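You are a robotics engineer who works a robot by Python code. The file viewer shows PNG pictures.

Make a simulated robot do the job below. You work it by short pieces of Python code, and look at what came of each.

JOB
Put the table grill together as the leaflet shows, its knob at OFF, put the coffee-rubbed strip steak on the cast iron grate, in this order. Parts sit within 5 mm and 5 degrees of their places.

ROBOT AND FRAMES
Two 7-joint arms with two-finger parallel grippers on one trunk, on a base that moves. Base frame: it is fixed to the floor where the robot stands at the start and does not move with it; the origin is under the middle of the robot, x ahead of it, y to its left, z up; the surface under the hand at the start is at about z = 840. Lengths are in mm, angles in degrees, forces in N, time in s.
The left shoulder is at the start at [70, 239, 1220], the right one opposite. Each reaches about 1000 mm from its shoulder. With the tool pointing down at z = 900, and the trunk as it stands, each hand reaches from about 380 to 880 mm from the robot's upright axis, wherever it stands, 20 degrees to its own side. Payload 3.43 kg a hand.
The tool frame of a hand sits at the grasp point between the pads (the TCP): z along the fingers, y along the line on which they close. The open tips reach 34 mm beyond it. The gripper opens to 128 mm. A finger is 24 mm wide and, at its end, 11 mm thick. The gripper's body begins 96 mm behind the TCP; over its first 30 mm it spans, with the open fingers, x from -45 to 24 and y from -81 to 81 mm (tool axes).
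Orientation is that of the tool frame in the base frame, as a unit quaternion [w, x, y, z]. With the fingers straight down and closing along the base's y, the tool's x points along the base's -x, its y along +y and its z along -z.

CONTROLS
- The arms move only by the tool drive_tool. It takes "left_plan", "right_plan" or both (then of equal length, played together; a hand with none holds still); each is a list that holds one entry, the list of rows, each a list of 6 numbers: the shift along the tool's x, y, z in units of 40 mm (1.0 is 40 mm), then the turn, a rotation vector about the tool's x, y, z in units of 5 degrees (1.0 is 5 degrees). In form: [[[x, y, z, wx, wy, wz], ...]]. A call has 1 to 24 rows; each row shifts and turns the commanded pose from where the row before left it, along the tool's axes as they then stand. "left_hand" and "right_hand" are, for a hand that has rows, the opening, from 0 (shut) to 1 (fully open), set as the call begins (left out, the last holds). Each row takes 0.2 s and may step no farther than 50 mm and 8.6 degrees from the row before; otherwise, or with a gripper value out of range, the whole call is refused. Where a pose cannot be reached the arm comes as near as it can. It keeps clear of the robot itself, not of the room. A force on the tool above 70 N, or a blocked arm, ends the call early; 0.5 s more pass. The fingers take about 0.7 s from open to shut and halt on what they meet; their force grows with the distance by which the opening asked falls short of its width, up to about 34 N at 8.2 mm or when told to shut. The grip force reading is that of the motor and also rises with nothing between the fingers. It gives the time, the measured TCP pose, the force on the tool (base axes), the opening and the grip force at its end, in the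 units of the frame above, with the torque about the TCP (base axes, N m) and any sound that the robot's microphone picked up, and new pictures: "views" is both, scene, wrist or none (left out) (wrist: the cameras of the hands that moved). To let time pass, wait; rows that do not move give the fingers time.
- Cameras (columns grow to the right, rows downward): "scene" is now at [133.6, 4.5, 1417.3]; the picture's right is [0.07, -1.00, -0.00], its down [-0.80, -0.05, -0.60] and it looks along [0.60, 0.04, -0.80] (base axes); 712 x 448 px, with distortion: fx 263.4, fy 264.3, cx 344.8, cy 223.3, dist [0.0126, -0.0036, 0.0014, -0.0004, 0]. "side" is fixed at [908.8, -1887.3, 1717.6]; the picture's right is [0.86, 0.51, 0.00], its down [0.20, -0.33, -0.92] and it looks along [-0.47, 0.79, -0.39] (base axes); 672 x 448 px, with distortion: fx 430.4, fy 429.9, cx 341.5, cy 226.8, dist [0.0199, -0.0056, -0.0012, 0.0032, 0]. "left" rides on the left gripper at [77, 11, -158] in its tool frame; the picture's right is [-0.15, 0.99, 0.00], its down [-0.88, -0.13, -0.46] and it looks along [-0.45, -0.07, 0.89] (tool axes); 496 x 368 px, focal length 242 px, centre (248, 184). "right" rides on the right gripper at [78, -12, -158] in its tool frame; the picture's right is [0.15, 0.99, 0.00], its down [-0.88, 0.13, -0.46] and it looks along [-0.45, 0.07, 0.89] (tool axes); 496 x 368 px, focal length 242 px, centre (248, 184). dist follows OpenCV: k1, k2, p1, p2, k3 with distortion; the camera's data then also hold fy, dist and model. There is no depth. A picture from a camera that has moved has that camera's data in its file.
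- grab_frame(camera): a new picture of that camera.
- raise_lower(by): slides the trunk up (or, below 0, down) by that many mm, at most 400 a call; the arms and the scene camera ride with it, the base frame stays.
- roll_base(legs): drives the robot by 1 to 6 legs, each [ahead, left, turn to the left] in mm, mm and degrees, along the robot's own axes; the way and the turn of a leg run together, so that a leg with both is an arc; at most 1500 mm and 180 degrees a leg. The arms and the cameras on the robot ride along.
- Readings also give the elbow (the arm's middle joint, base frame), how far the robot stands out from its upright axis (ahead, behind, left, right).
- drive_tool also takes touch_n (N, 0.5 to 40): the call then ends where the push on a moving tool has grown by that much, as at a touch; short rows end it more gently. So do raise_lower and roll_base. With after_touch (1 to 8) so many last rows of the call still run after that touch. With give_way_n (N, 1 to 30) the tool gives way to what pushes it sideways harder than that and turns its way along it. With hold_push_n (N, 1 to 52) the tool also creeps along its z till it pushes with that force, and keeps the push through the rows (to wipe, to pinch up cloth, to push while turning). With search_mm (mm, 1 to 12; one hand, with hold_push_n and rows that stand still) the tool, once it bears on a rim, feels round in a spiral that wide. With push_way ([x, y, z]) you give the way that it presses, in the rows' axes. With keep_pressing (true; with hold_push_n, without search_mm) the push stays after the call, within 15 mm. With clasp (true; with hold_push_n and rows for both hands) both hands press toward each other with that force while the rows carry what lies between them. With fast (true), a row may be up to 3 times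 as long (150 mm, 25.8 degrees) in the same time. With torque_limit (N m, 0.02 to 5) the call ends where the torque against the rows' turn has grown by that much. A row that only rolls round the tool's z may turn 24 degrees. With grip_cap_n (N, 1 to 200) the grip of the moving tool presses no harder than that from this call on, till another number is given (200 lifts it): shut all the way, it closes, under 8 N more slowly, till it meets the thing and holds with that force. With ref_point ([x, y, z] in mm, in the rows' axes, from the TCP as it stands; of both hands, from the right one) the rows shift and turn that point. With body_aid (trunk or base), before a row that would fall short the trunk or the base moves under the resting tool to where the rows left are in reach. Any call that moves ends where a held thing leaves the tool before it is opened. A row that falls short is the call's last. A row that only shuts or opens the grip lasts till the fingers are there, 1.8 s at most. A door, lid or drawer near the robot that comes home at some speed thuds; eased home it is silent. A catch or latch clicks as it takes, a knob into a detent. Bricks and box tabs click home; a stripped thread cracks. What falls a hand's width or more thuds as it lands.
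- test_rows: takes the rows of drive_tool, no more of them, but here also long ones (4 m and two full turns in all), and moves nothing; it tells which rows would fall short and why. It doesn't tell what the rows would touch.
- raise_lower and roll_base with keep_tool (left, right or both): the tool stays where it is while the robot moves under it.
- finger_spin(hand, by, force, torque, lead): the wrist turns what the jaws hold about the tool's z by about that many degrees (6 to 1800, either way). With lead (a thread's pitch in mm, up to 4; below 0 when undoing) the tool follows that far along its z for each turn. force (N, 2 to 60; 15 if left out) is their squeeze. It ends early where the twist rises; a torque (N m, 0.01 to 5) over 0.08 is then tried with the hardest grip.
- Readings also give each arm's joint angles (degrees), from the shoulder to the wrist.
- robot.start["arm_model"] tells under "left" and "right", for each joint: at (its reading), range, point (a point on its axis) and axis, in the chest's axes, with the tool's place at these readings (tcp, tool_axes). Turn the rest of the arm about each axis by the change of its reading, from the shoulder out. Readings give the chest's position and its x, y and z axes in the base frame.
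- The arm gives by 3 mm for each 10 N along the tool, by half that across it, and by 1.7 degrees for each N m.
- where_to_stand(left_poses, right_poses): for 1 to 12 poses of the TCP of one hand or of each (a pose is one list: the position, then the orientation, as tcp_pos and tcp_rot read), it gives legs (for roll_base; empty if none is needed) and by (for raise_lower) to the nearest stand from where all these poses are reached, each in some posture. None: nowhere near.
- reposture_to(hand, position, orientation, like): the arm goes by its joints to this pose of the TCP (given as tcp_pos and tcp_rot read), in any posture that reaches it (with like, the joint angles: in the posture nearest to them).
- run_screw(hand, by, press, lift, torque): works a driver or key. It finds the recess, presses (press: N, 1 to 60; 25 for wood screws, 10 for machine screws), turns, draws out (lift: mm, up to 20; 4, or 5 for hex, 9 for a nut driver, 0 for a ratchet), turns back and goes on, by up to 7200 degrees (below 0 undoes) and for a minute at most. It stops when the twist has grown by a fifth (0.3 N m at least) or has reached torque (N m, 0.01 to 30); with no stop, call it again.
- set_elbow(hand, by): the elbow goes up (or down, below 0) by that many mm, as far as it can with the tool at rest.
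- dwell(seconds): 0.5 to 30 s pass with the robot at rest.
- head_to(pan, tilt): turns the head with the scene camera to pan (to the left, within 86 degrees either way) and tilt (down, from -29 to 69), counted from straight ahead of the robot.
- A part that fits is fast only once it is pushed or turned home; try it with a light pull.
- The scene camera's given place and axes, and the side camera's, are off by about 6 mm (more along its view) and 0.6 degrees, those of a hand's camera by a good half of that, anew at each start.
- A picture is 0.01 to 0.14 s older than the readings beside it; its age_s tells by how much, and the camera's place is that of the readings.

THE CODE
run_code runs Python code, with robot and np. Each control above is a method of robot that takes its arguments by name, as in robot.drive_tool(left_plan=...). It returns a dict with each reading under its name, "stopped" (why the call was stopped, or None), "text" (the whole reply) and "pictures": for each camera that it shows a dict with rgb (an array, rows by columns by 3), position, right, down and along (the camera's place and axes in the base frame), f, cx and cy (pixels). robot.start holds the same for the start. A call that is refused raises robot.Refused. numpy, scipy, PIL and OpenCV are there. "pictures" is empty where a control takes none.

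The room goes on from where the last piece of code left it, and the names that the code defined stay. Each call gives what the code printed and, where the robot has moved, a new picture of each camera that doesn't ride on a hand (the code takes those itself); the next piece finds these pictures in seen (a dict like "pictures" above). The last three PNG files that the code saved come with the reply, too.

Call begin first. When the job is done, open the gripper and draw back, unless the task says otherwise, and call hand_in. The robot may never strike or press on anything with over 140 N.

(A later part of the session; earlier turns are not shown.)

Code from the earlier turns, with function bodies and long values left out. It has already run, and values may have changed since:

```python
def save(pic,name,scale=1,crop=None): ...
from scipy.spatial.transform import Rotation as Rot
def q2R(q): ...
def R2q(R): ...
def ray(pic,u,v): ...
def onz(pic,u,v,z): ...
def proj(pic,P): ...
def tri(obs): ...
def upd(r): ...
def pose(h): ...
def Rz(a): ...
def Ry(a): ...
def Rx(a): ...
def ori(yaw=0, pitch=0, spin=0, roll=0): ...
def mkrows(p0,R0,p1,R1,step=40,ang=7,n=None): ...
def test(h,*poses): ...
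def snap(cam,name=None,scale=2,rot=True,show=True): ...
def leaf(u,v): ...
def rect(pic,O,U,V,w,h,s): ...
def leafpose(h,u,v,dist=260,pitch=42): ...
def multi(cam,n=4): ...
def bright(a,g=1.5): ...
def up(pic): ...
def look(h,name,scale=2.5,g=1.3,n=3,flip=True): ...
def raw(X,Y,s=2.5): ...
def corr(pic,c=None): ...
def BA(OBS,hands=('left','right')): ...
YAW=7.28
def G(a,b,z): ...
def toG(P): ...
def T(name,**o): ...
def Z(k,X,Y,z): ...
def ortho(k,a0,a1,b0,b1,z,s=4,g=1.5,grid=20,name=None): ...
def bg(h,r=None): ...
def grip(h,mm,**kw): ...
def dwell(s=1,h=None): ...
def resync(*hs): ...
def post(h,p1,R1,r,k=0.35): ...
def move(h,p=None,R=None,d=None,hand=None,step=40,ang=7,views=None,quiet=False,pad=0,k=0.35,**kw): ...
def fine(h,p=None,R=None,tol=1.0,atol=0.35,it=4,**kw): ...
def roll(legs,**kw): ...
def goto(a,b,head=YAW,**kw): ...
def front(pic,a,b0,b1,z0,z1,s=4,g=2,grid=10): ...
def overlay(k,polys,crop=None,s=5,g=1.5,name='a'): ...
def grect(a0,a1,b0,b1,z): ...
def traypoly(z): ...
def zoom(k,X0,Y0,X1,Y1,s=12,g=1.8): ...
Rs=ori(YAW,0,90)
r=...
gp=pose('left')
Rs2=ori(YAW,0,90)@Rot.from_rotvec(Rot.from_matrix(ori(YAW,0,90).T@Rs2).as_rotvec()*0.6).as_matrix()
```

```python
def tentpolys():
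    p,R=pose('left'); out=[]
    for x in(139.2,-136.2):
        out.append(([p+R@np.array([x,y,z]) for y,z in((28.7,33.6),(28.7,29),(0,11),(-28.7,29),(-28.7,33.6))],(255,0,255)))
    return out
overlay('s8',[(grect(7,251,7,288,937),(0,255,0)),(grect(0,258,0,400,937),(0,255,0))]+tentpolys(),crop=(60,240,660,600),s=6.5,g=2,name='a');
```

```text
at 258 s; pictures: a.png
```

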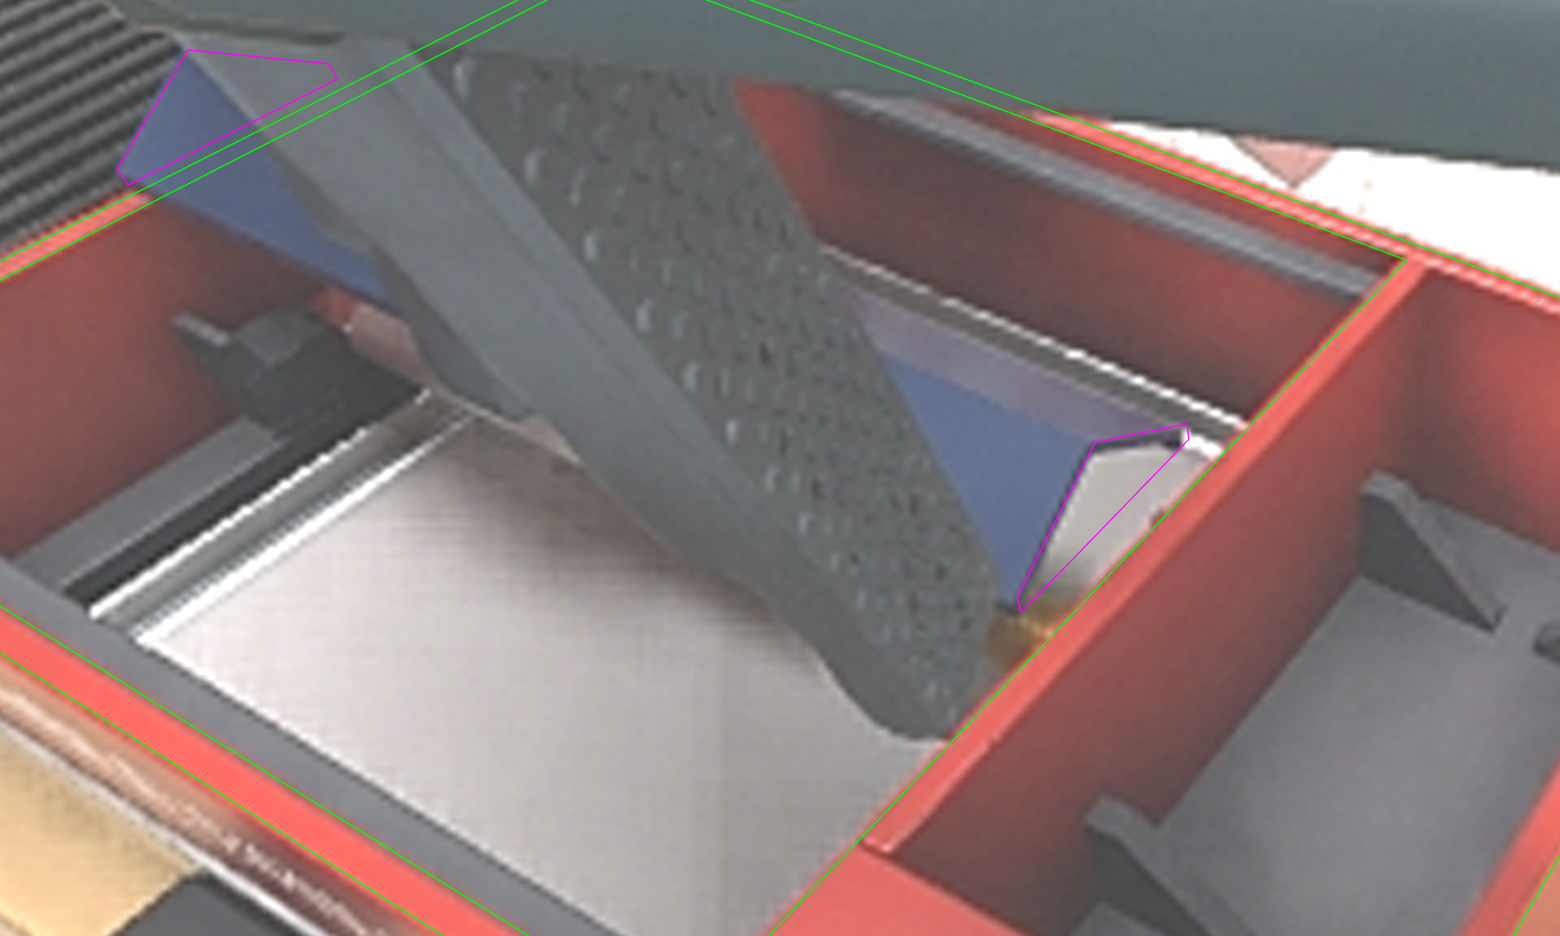

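```python
fine('left',G(129,145.8,976),Rs2,step=4,tol=0.9)
r=move('left',G(129,145.8,964),Rs2,step=1.5,touch_n=2.5)
look('left','s9',g=1.6)
if not r['stopped']:
    r=move('left',G(129,145.8,936),Rs2,step=3,touch_n=2.5)
if not r['stopped']:
    r=move('left',G(129,145.8,915),Rs2,step=1.5,touch_n=2.5)
dwell(.6,'left')
look('right','s8',g=1.6);
```

```text
left t 259.9 G [129.6 145.3 976.1] z [0.004, 0.005, -1.0] y [-1.0, 0.0, -0.004] F [0.5, 0.8, -1.6] T [0.02, 0.03, 0.01] open 57.8 grip 17.7 STOP: None
left t 262.3 G [130.5 146.2 963. ] z [-0.005, 0.004, -1.0] y [-1.0, 0.0, 0.005] F [0.1, -0.3, -1.6] T [-0.02, 0.03, 0.0] open 57.8 grip 16.9 STOP: None
left t 264.8 G [130.5 145.5 935. ] z [-0.005, 0.004, -1.0] y [-1.0, 0.0, 0.005] F [-0.9, -0.1, -2.0] T [-0.01, 0.01, 0.01] open 57.8 grip 17.7 STOP: None
left t 266.2 G [129.2 145.3 932.4] z [-0.003, 0.008, -1.0] y [-1.0, -0.001, 0.003] F [-0.9, -0.1, 0.1] T [0.01, 0.03, 0.0] open 57.8 grip 17.4 STOP: stopped in row 4 (left hand): the force on the tool changed by as much as was asked; the commanded pose now lies on the row's line, as far along as the tool got
    ["stopped in row 4 (left hand): the force on the tool changed by as much as was asked; the commanded pose now lies on the row's line, as far along as the tool got"]
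left t 266.8 G [129.3 145.3 932.4] z [-0.003, 0.008, -1.0] y [-1.0, -0.001, 0.003] F [-0.4, 0.6, 0.6] T [-0.0, 0.02, -0.06] open 57.8 grip 17.4 STOP: None
at 267 s; pictures: scene, side, s9.png, s8.png
```

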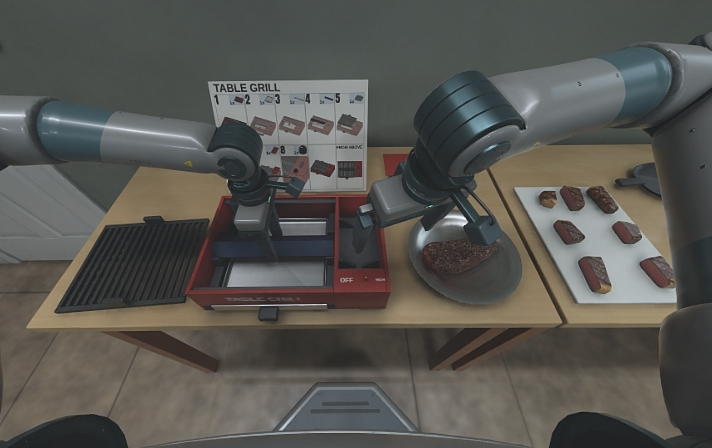

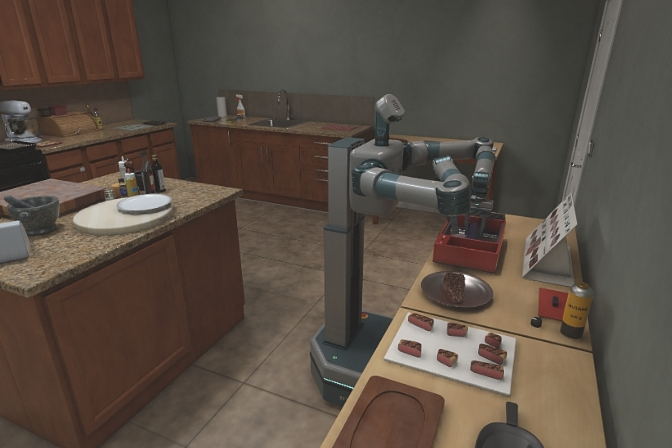

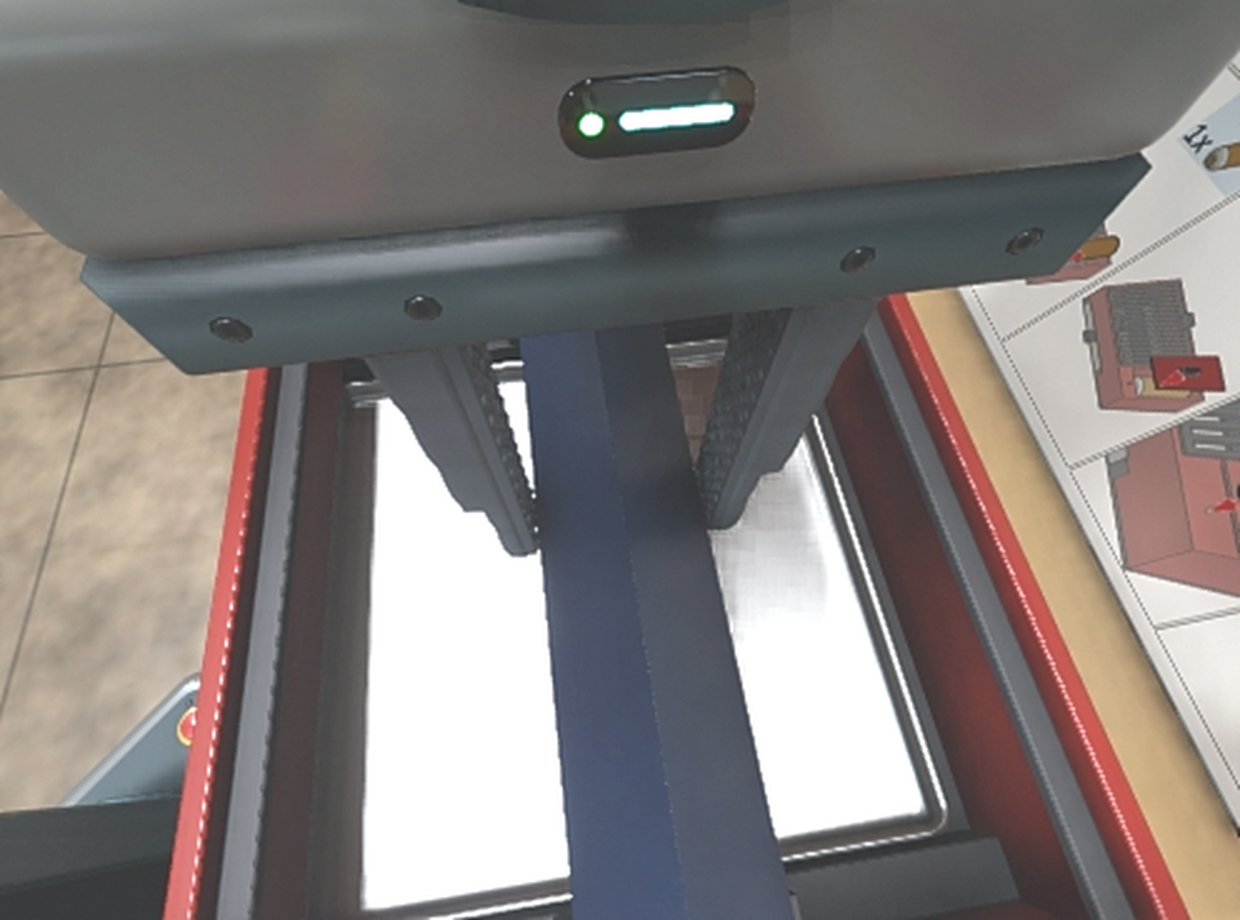

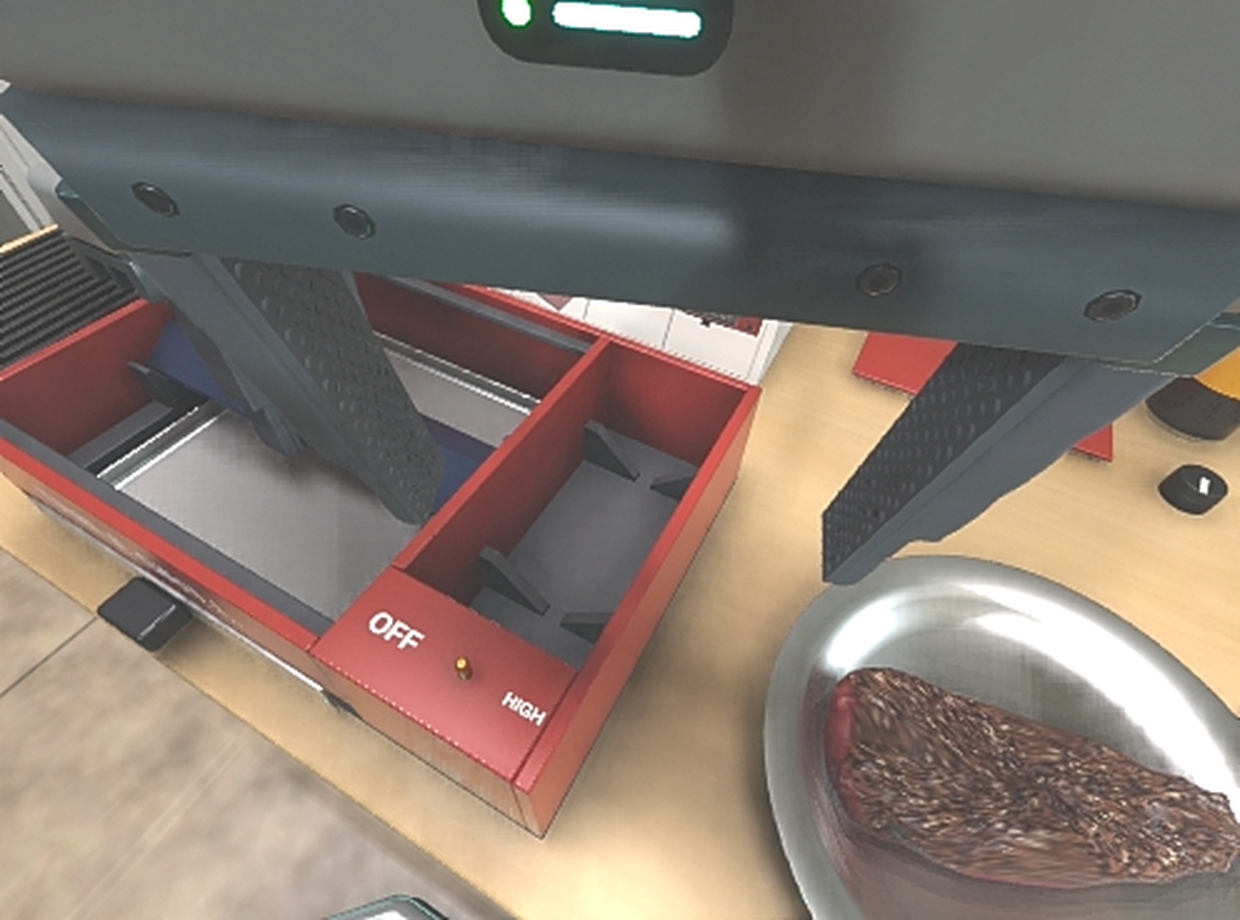

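```python
grip('left',72,grip_cap_n=200)
move('left',d=[0,0,90],step=15)
move('right',G(150,620,1100),ori(YAW,0,-30))
move('left',G(150,147,1030),ori(YAW,0,0),hand=1)
look('left','s10',g=1.8)
move('left',G(210,147,1030),ori(YAW,0,0))
look('left','s11',g=1.8)
save(np.vstack([ortho(k,70,190,-10,310,900,4.5,g=2.2,grid=10) for k in('s10','s11')]),'a.png')
```

```text
left t 267.5 G [128.7 145.5 932.6] z [-0.003, 0.008, -1.0] y [-1.0, -0.001, 0.003] F [0.3, -0.4, -0.7] T [-0.02, 0.01, -0.01] open 72.0 grip 0.0 STOP: None
left t 269.3 G [ 130.9  145.6 1020.1] z [-0.003, 0.008, -1.0] y [-1.0, -0.001, 0.003] F [-0.3, 0.2, 0.2] T [0.01, 0.02, 0.03] open 72.0 grip 0.0 STOP: None
right t 272.3 G [ 152.9  618.7 1100.5] z [-0.011, 0.007, -1.0] y [0.496, -0.868, -0.011] F [-0.4, -0.7, -0.7] T [-0.01, 0.02, -0.04] open 127.5 grip 0.1 STOP: None
left t 276.3 G [ 149.2  149.  1030.3] z [-0.002, -0.004, -1.0] y [-0.003, -1.0, 0.004] F [-0.2, -0.4, 0.7] T [-0.01, -0.01, -0.02] open 127.8 grip 0.2 STOP: None
left t 277.3 G [ 208.6  146.6 1031. ] z [-0.006, -0.006, -1.0] y [-0.003, -1.0, 0.006] F [0.3, -0.4, -0.2] T [-0.01, 0.02, 0.0] open 127.8 grip 0.1 STOP: None
at 277 s; pictures: scene, side, s10.png, s11.png, a.png
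```

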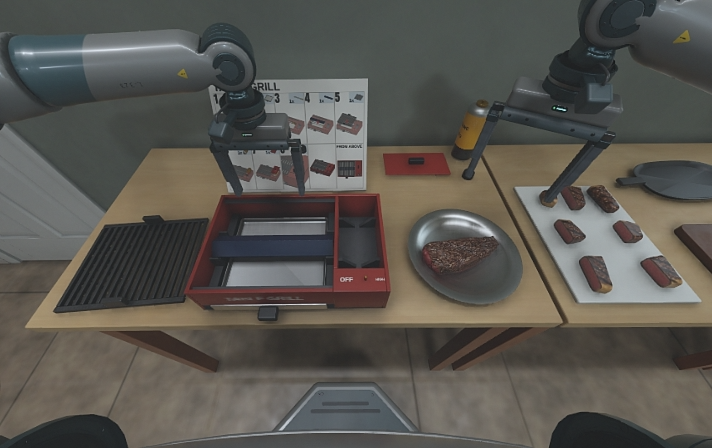

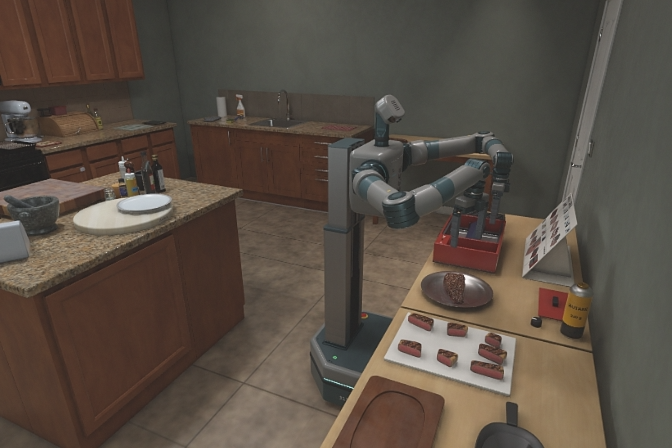

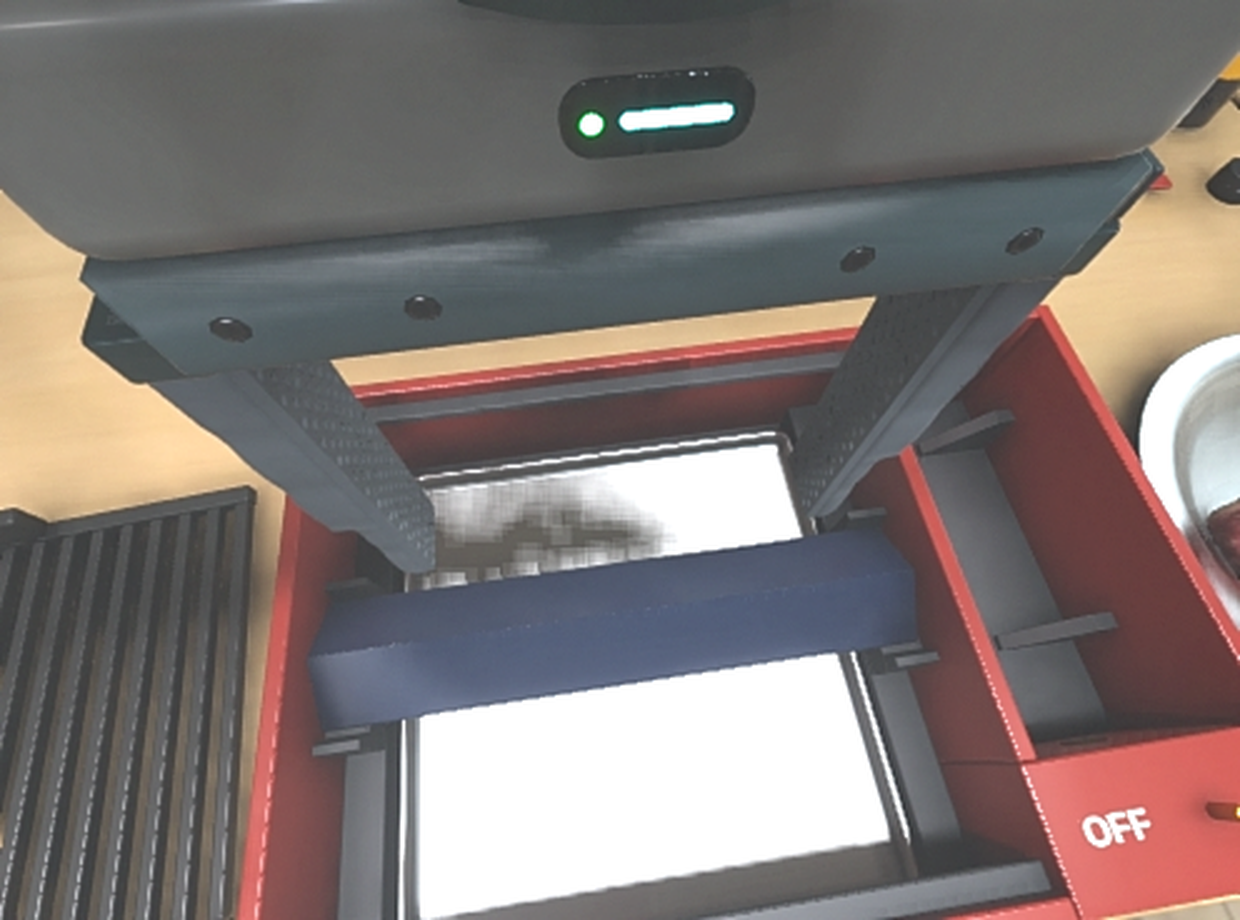

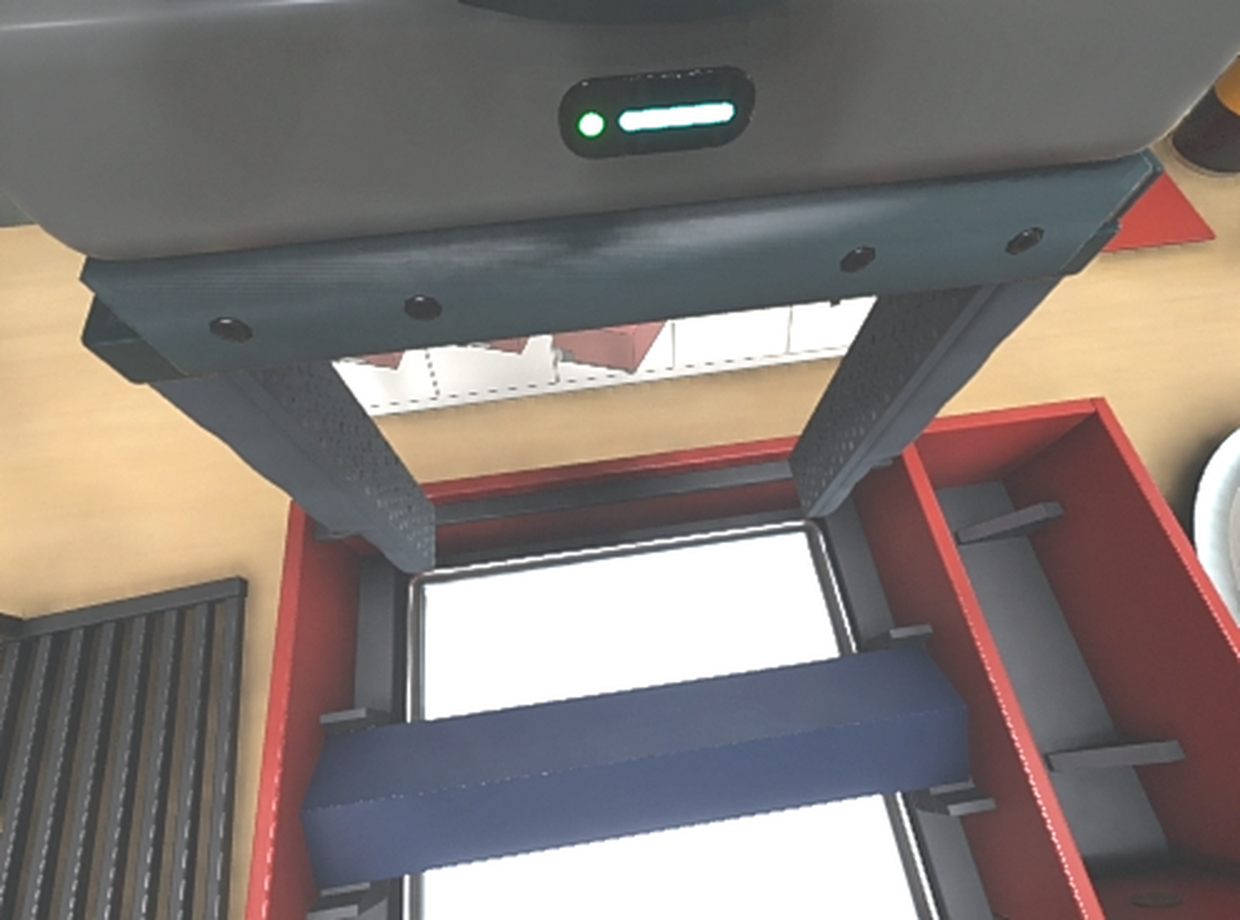

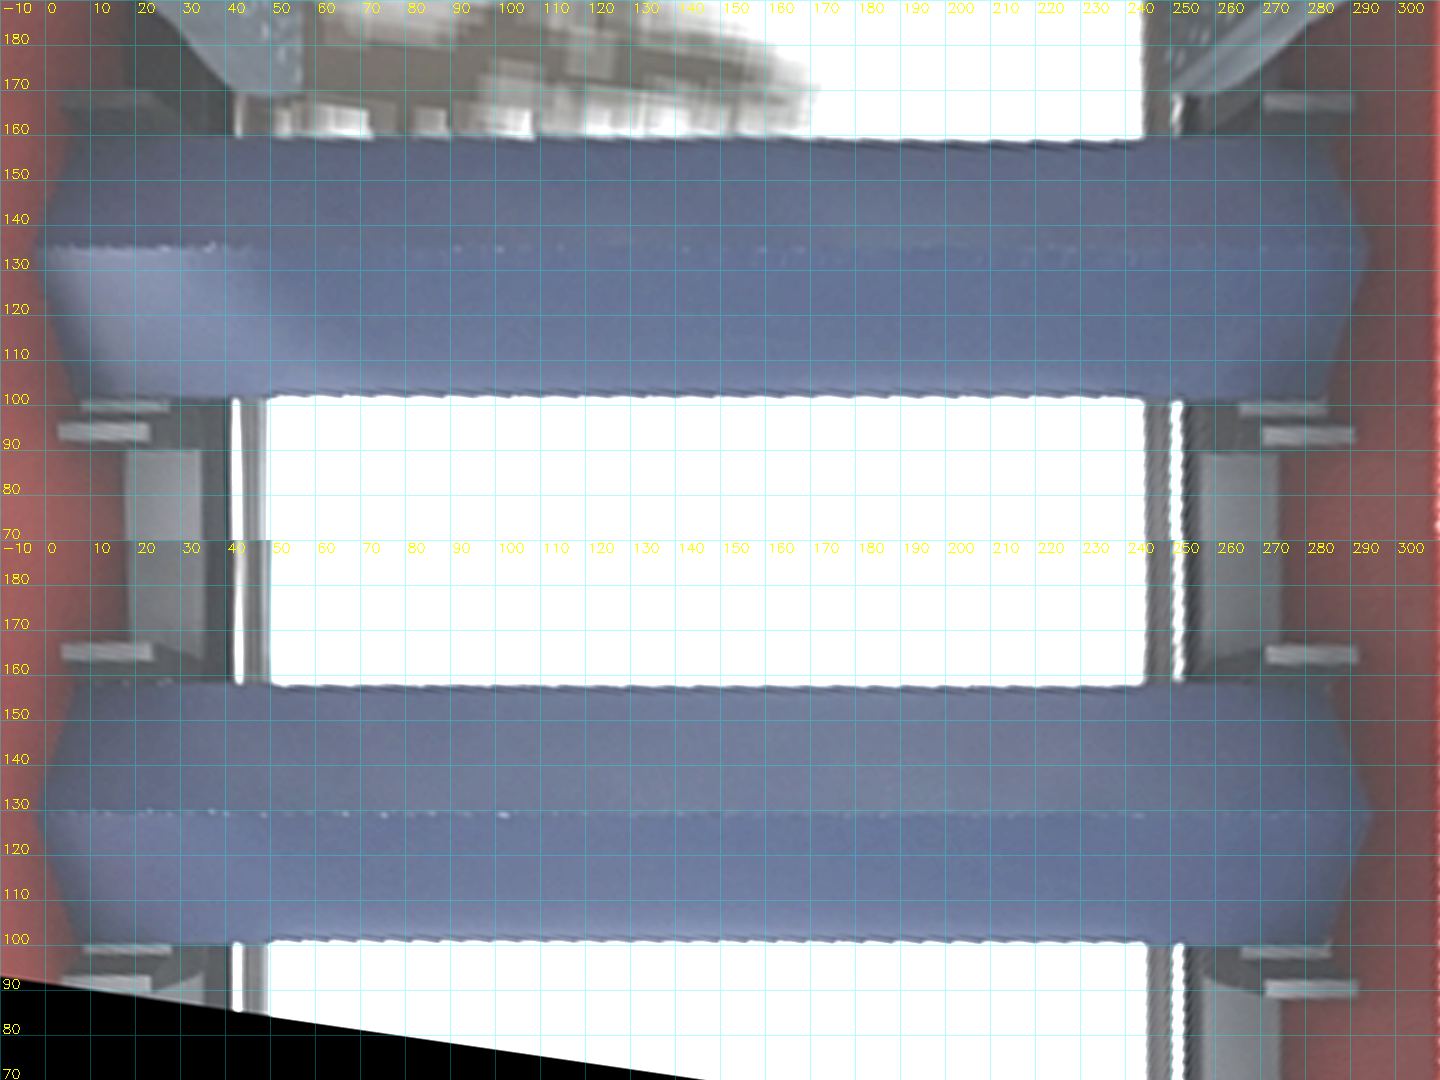

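```python
move('left',G(130,0,1080),ori(YAW,0,0))
goto(-400,-25)
move('left',G(40,-190,990),ori(YAW+3.9,0,0))
look('left','g3',g=1.8)
move('left',G(250,-205,990),ori(YAW+3.9,0,0))
look('left','g4',g=1.8)
```

```text
left t 278.9 G [ 128.2    1.1 1080.4] z [0.002, -0.002, -1.0] y [-0.001, -1.0, 0.002] F [-0.3, -0.0, -0.5] T [0.0, -0.01, 0.03] open 127.8 grip 0.1 STOP: None
base [-64.6, 137.6, 6.8] G [-402.8  -31.9    0. ] None [554.0, 299.0, 669.0, 662.0]
left t 283.1 G [  38.5 -191.5  991.1] z [0.0, 0.0, -1.0] y [-0.065, -0.998, 0.0] F [0.4, -0.6, 0.2] T [0.01, -0.02, 0.0] open 127.8 grip 0.0 STOP: None
left t 284.9 G [ 253.  -204.5  990.6] z [-0.004, 0.004, -1.0] y [-0.071, -0.997, -0.004] F [-0.7, -0.3, 0.0] T [-0.0, 0.04, 0.0] open 127.8 grip 0.1 STOP: None
at 285 s; pictures: scene, side, g3.png, g4.png
```

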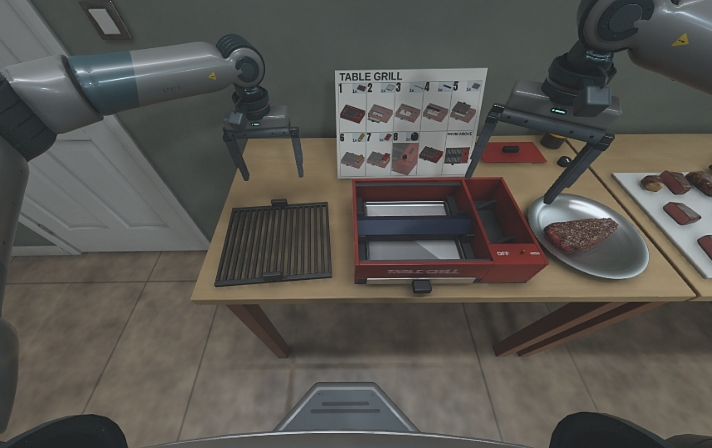

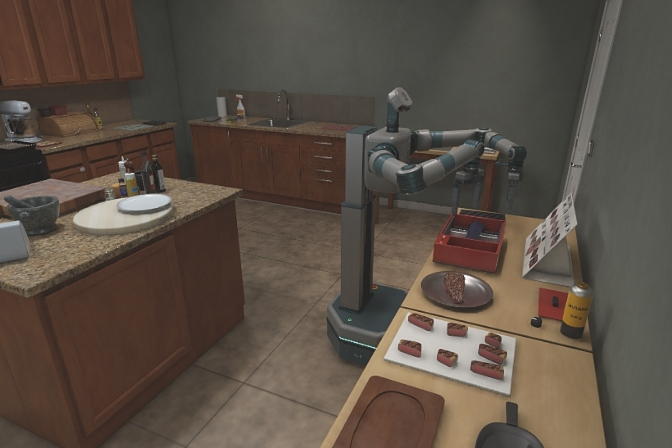

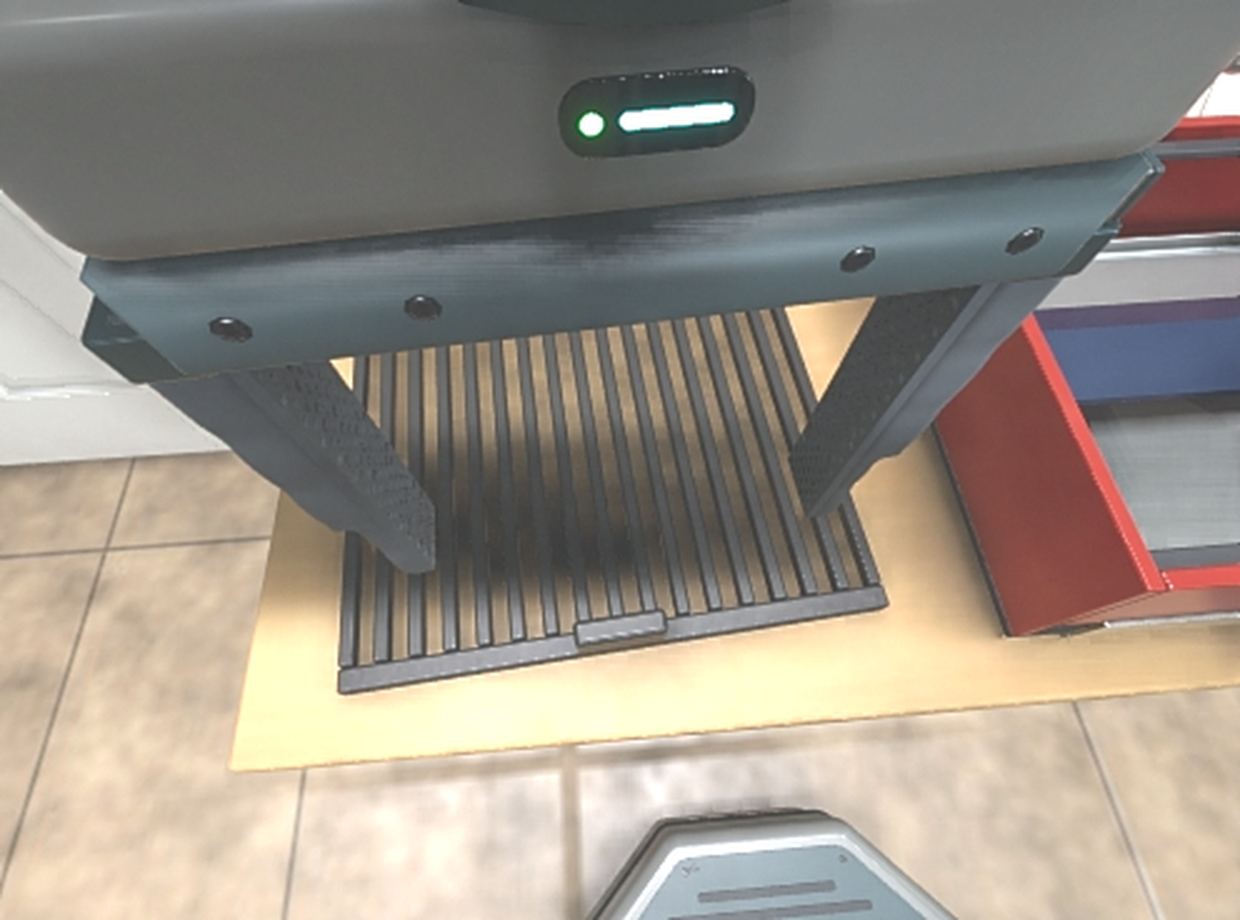

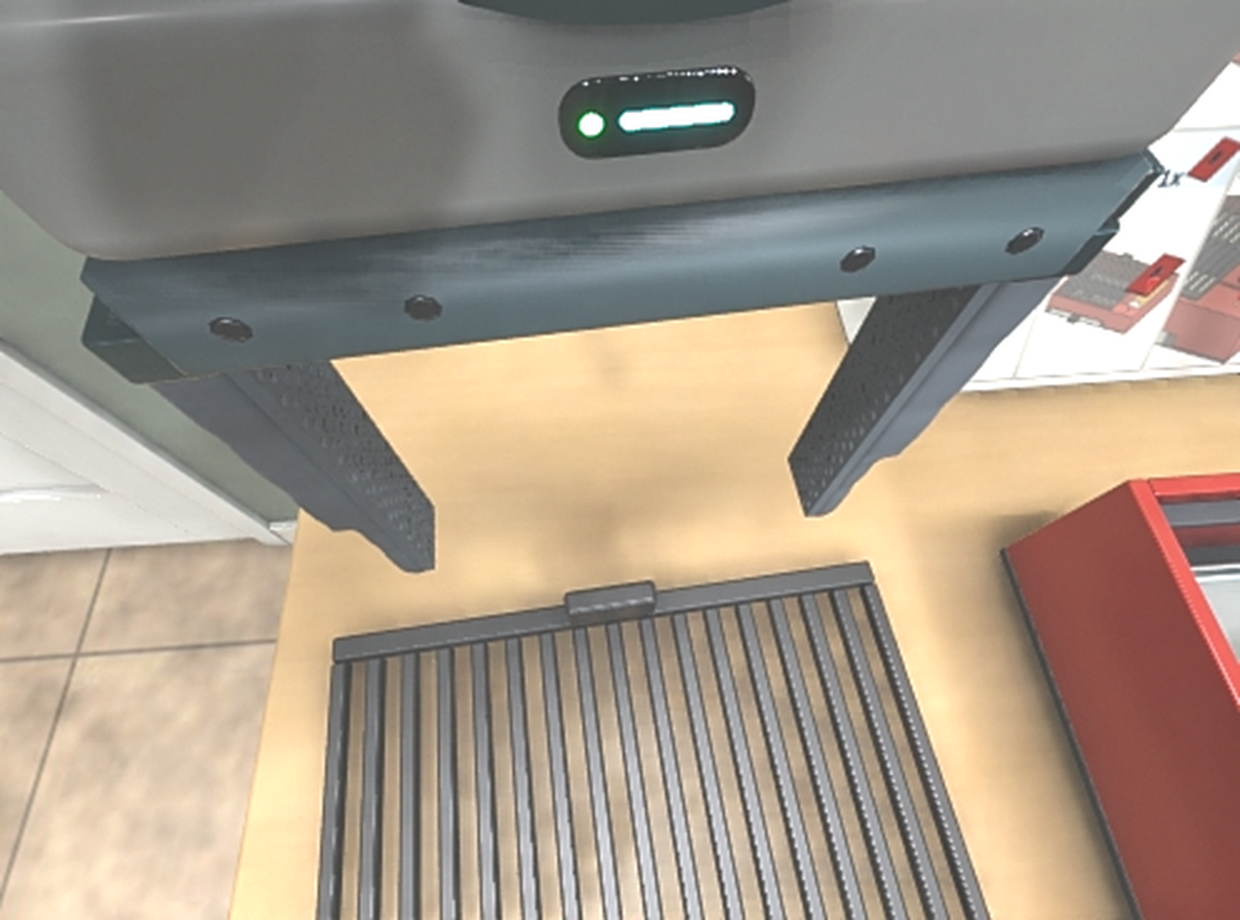

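```python
T('backtab BR',g4=(654,580),g1=(712,578),t5=(358,722),t6=(357,722)) if False else None
T('backtab BR',g4=(654,580),g1=(712,578),t6=(390,717),t2=(838,742))
T('backtab BL',g4=(565,592),g1=(627,595),t6=(388,561))
T('fronttab FR',g3=(666,627),g2=(779,737))
T('body BL',g4=(1130,480),b2=(389,799),b5=(981,742))
T('body FL',g3=(1150,592),b3=(261,814),b5=(829,329))
for n,k,uv in(('FL','g3',(338,694)),('FR','g3',(889,605)),('BL','g4',(334,638)),('BR','g4',(869,561))): print(n,Z(k,*uv,849))
for n,k,uv in(('ftFL','g3',(577,639)),('ftFR','g3',(666,627)),('ftBL','g3',(574,623)),('ftBR','g3',(663,610)),('btBL','g4',(565,592)),('btBR','g4',(654,580)),('btFL','g4',(567,609)),('btFR','g4',(657,596))): print(n,Z(k,*uv,871))
save(np.vstack([ortho('g4',215,275,-360,-40,849,4.5,g=2,grid=10),ortho('g3',-15,45,-360,-40,849,4.5,g=2,grid=10)]),'a.png')
Rg=ori(YAW+3.9,0,0);Rg0=ori(YAW,0,0)
test('left',(G(15,-191,1000),Rg),(G(15,-191,888),Rg),(G(15,-191,1000),Rg),(G(15,147,1000),Rg0),(G(15,147,975),Rg0))
test('right',(G(242,0,1050),Rg),(G(242,-207,1000),Rg),(G(242,-207,888),Rg),(G(242,-207,1000),Rg),(G(242,147,1000),Rg0),(G(242,147,975),Rg0))
```

```text
backtab BR G [ 249.3 -188.1  874.4] base [562.5 375.2 874.4] [0.6, 1.2, 2.9, 3.7]
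backtab BL G [ 245.6 -229.2  878.3] base [553.6 415.4 878.3] [0.4, 1.0, 1.4]
fronttab FR G [  11.6 -172.1  879.7] base [328.7 329.2 879.7] [0.7, 0.7]
body BL G [258.2   0.1 938.8] base [595.1 189.6 938.8] [0.7, 1.0, 1.3]
body FL G [ -0.6   1.1 937.9] base [338.5 155.8 937.9] [0.4, 0.4, 0.3]
FL [  -0.5 -327.2  849. ]
FR [ 19.5 -53.9 849. ]
BL [ 238.9 -345.2  849. ]
BR [258.  -71.4 849. ]
ftFL [  11.6 -212.1  871. ]
ftFR [  13.7 -170.7  871. ]
ftBL [  19.  -213.1  871. ]
ftBR [  21.6 -171.2  871. ]
btBL [ 247.7 -229.9  871. ]
btBR [ 250.4 -187.2  871. ]
btFL [ 239.6 -229.3  871. ]
btFR [ 242.6 -186.6  871. ]
every row is in reach
right hand would fall short: row 5, 6, 7, 8 (row 5: the arm would meet the other arm; short by 102.0 mm and 0.0 degrees; another posture of the arm reaches the last pose; with body_aid the robot looks for a place from which the rows are in reach)
at 285 s; pictures: scene, side, a.png
```

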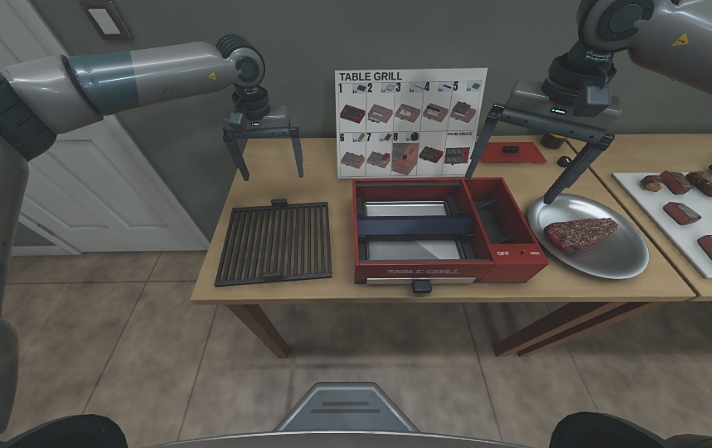

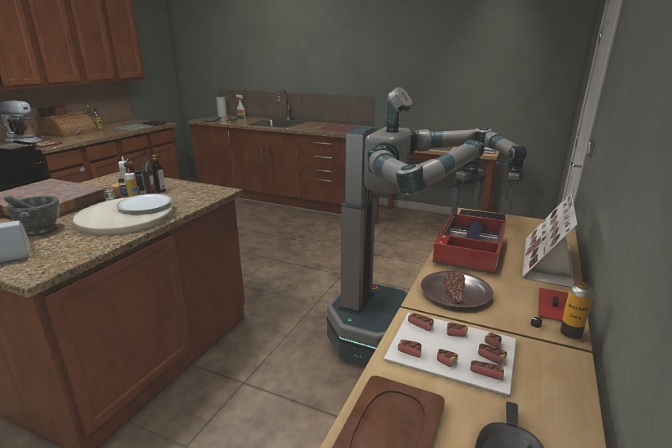

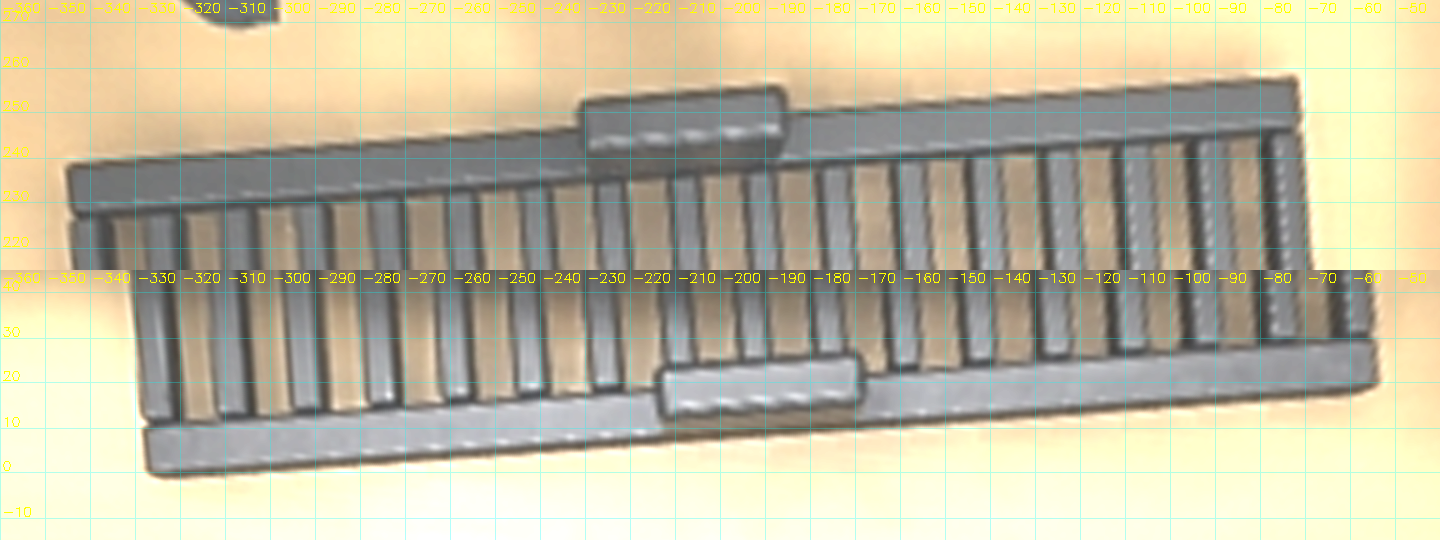

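```python
Rg=ori(YAW+4.05,0,0)
move('left',G(15,-191.3,990),Rg,hand=70/128)
fine('left',G(15,-191.3,925),Rg,step=20)
r=test('right',(G(260,100,1060),Rg),(G(243,-207,1020),Rg),(G(243,-207,886),Rg))
if 'every row' in r['text']:
    move('right',G(260,100,1060),Rg,hand=70/128)
    move('right',G(243,-207.5,1020),Rg)
    fine('right',G(243,-207.5,925),Rg,step=20)
    look('right','g5',g=1.8)
look('left','g6',g=1.8);
```

```text
left t 286.7 G [  17.3 -189.7  988.1] z [0.006, 0.0, -1.0] y [-0.075, -0.997, -0.001] F [0.3, -0.7, 0.0] T [0.04, 0.05, 0.03] open 70.1 grip 0.1 STOP: None
left t 289.6 G [  14.3 -191.9  925.9] z [-0.008, -0.0, -1.0] y [-0.063, -0.998, 0.001] F [0.1, 0.0, 0.9] T [0.04, -0.0, -0.03] open 70.1 grip 0.2 STOP: None
every row is in reach
right t 291.8 G [ 260.4  101.1 1058.7] z [-0.004, -0.0, -1.0] y [-0.069, -0.998, 0.0] F [-0.5, -0.5, 0.1] T [-0.01, -0.02, 0.0] open 70.4 grip 0.0 STOP: None
right t 294.3 G [ 243.7 -210.8 1019.1] z [-0.002, 0.002, -1.0] y [-0.069, -0.998, -0.002] F [-0.1, 0.9, -0.3] T [-0.02, 0.01, -0.02] open 70.4 grip 0.1 STOP: None
right t 297.3 G [ 243.5 -207.1  924.5] z [-0.002, -0.0, -1.0] y [-0.069, -0.998, 0.0] F [0.3, 0.4, -0.4] T [0.0, -0.01, 0.01] open 70.4 grip 0.1 STOP: None
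at 297 s; pictures: scene, side, g5.png, g6.png
```

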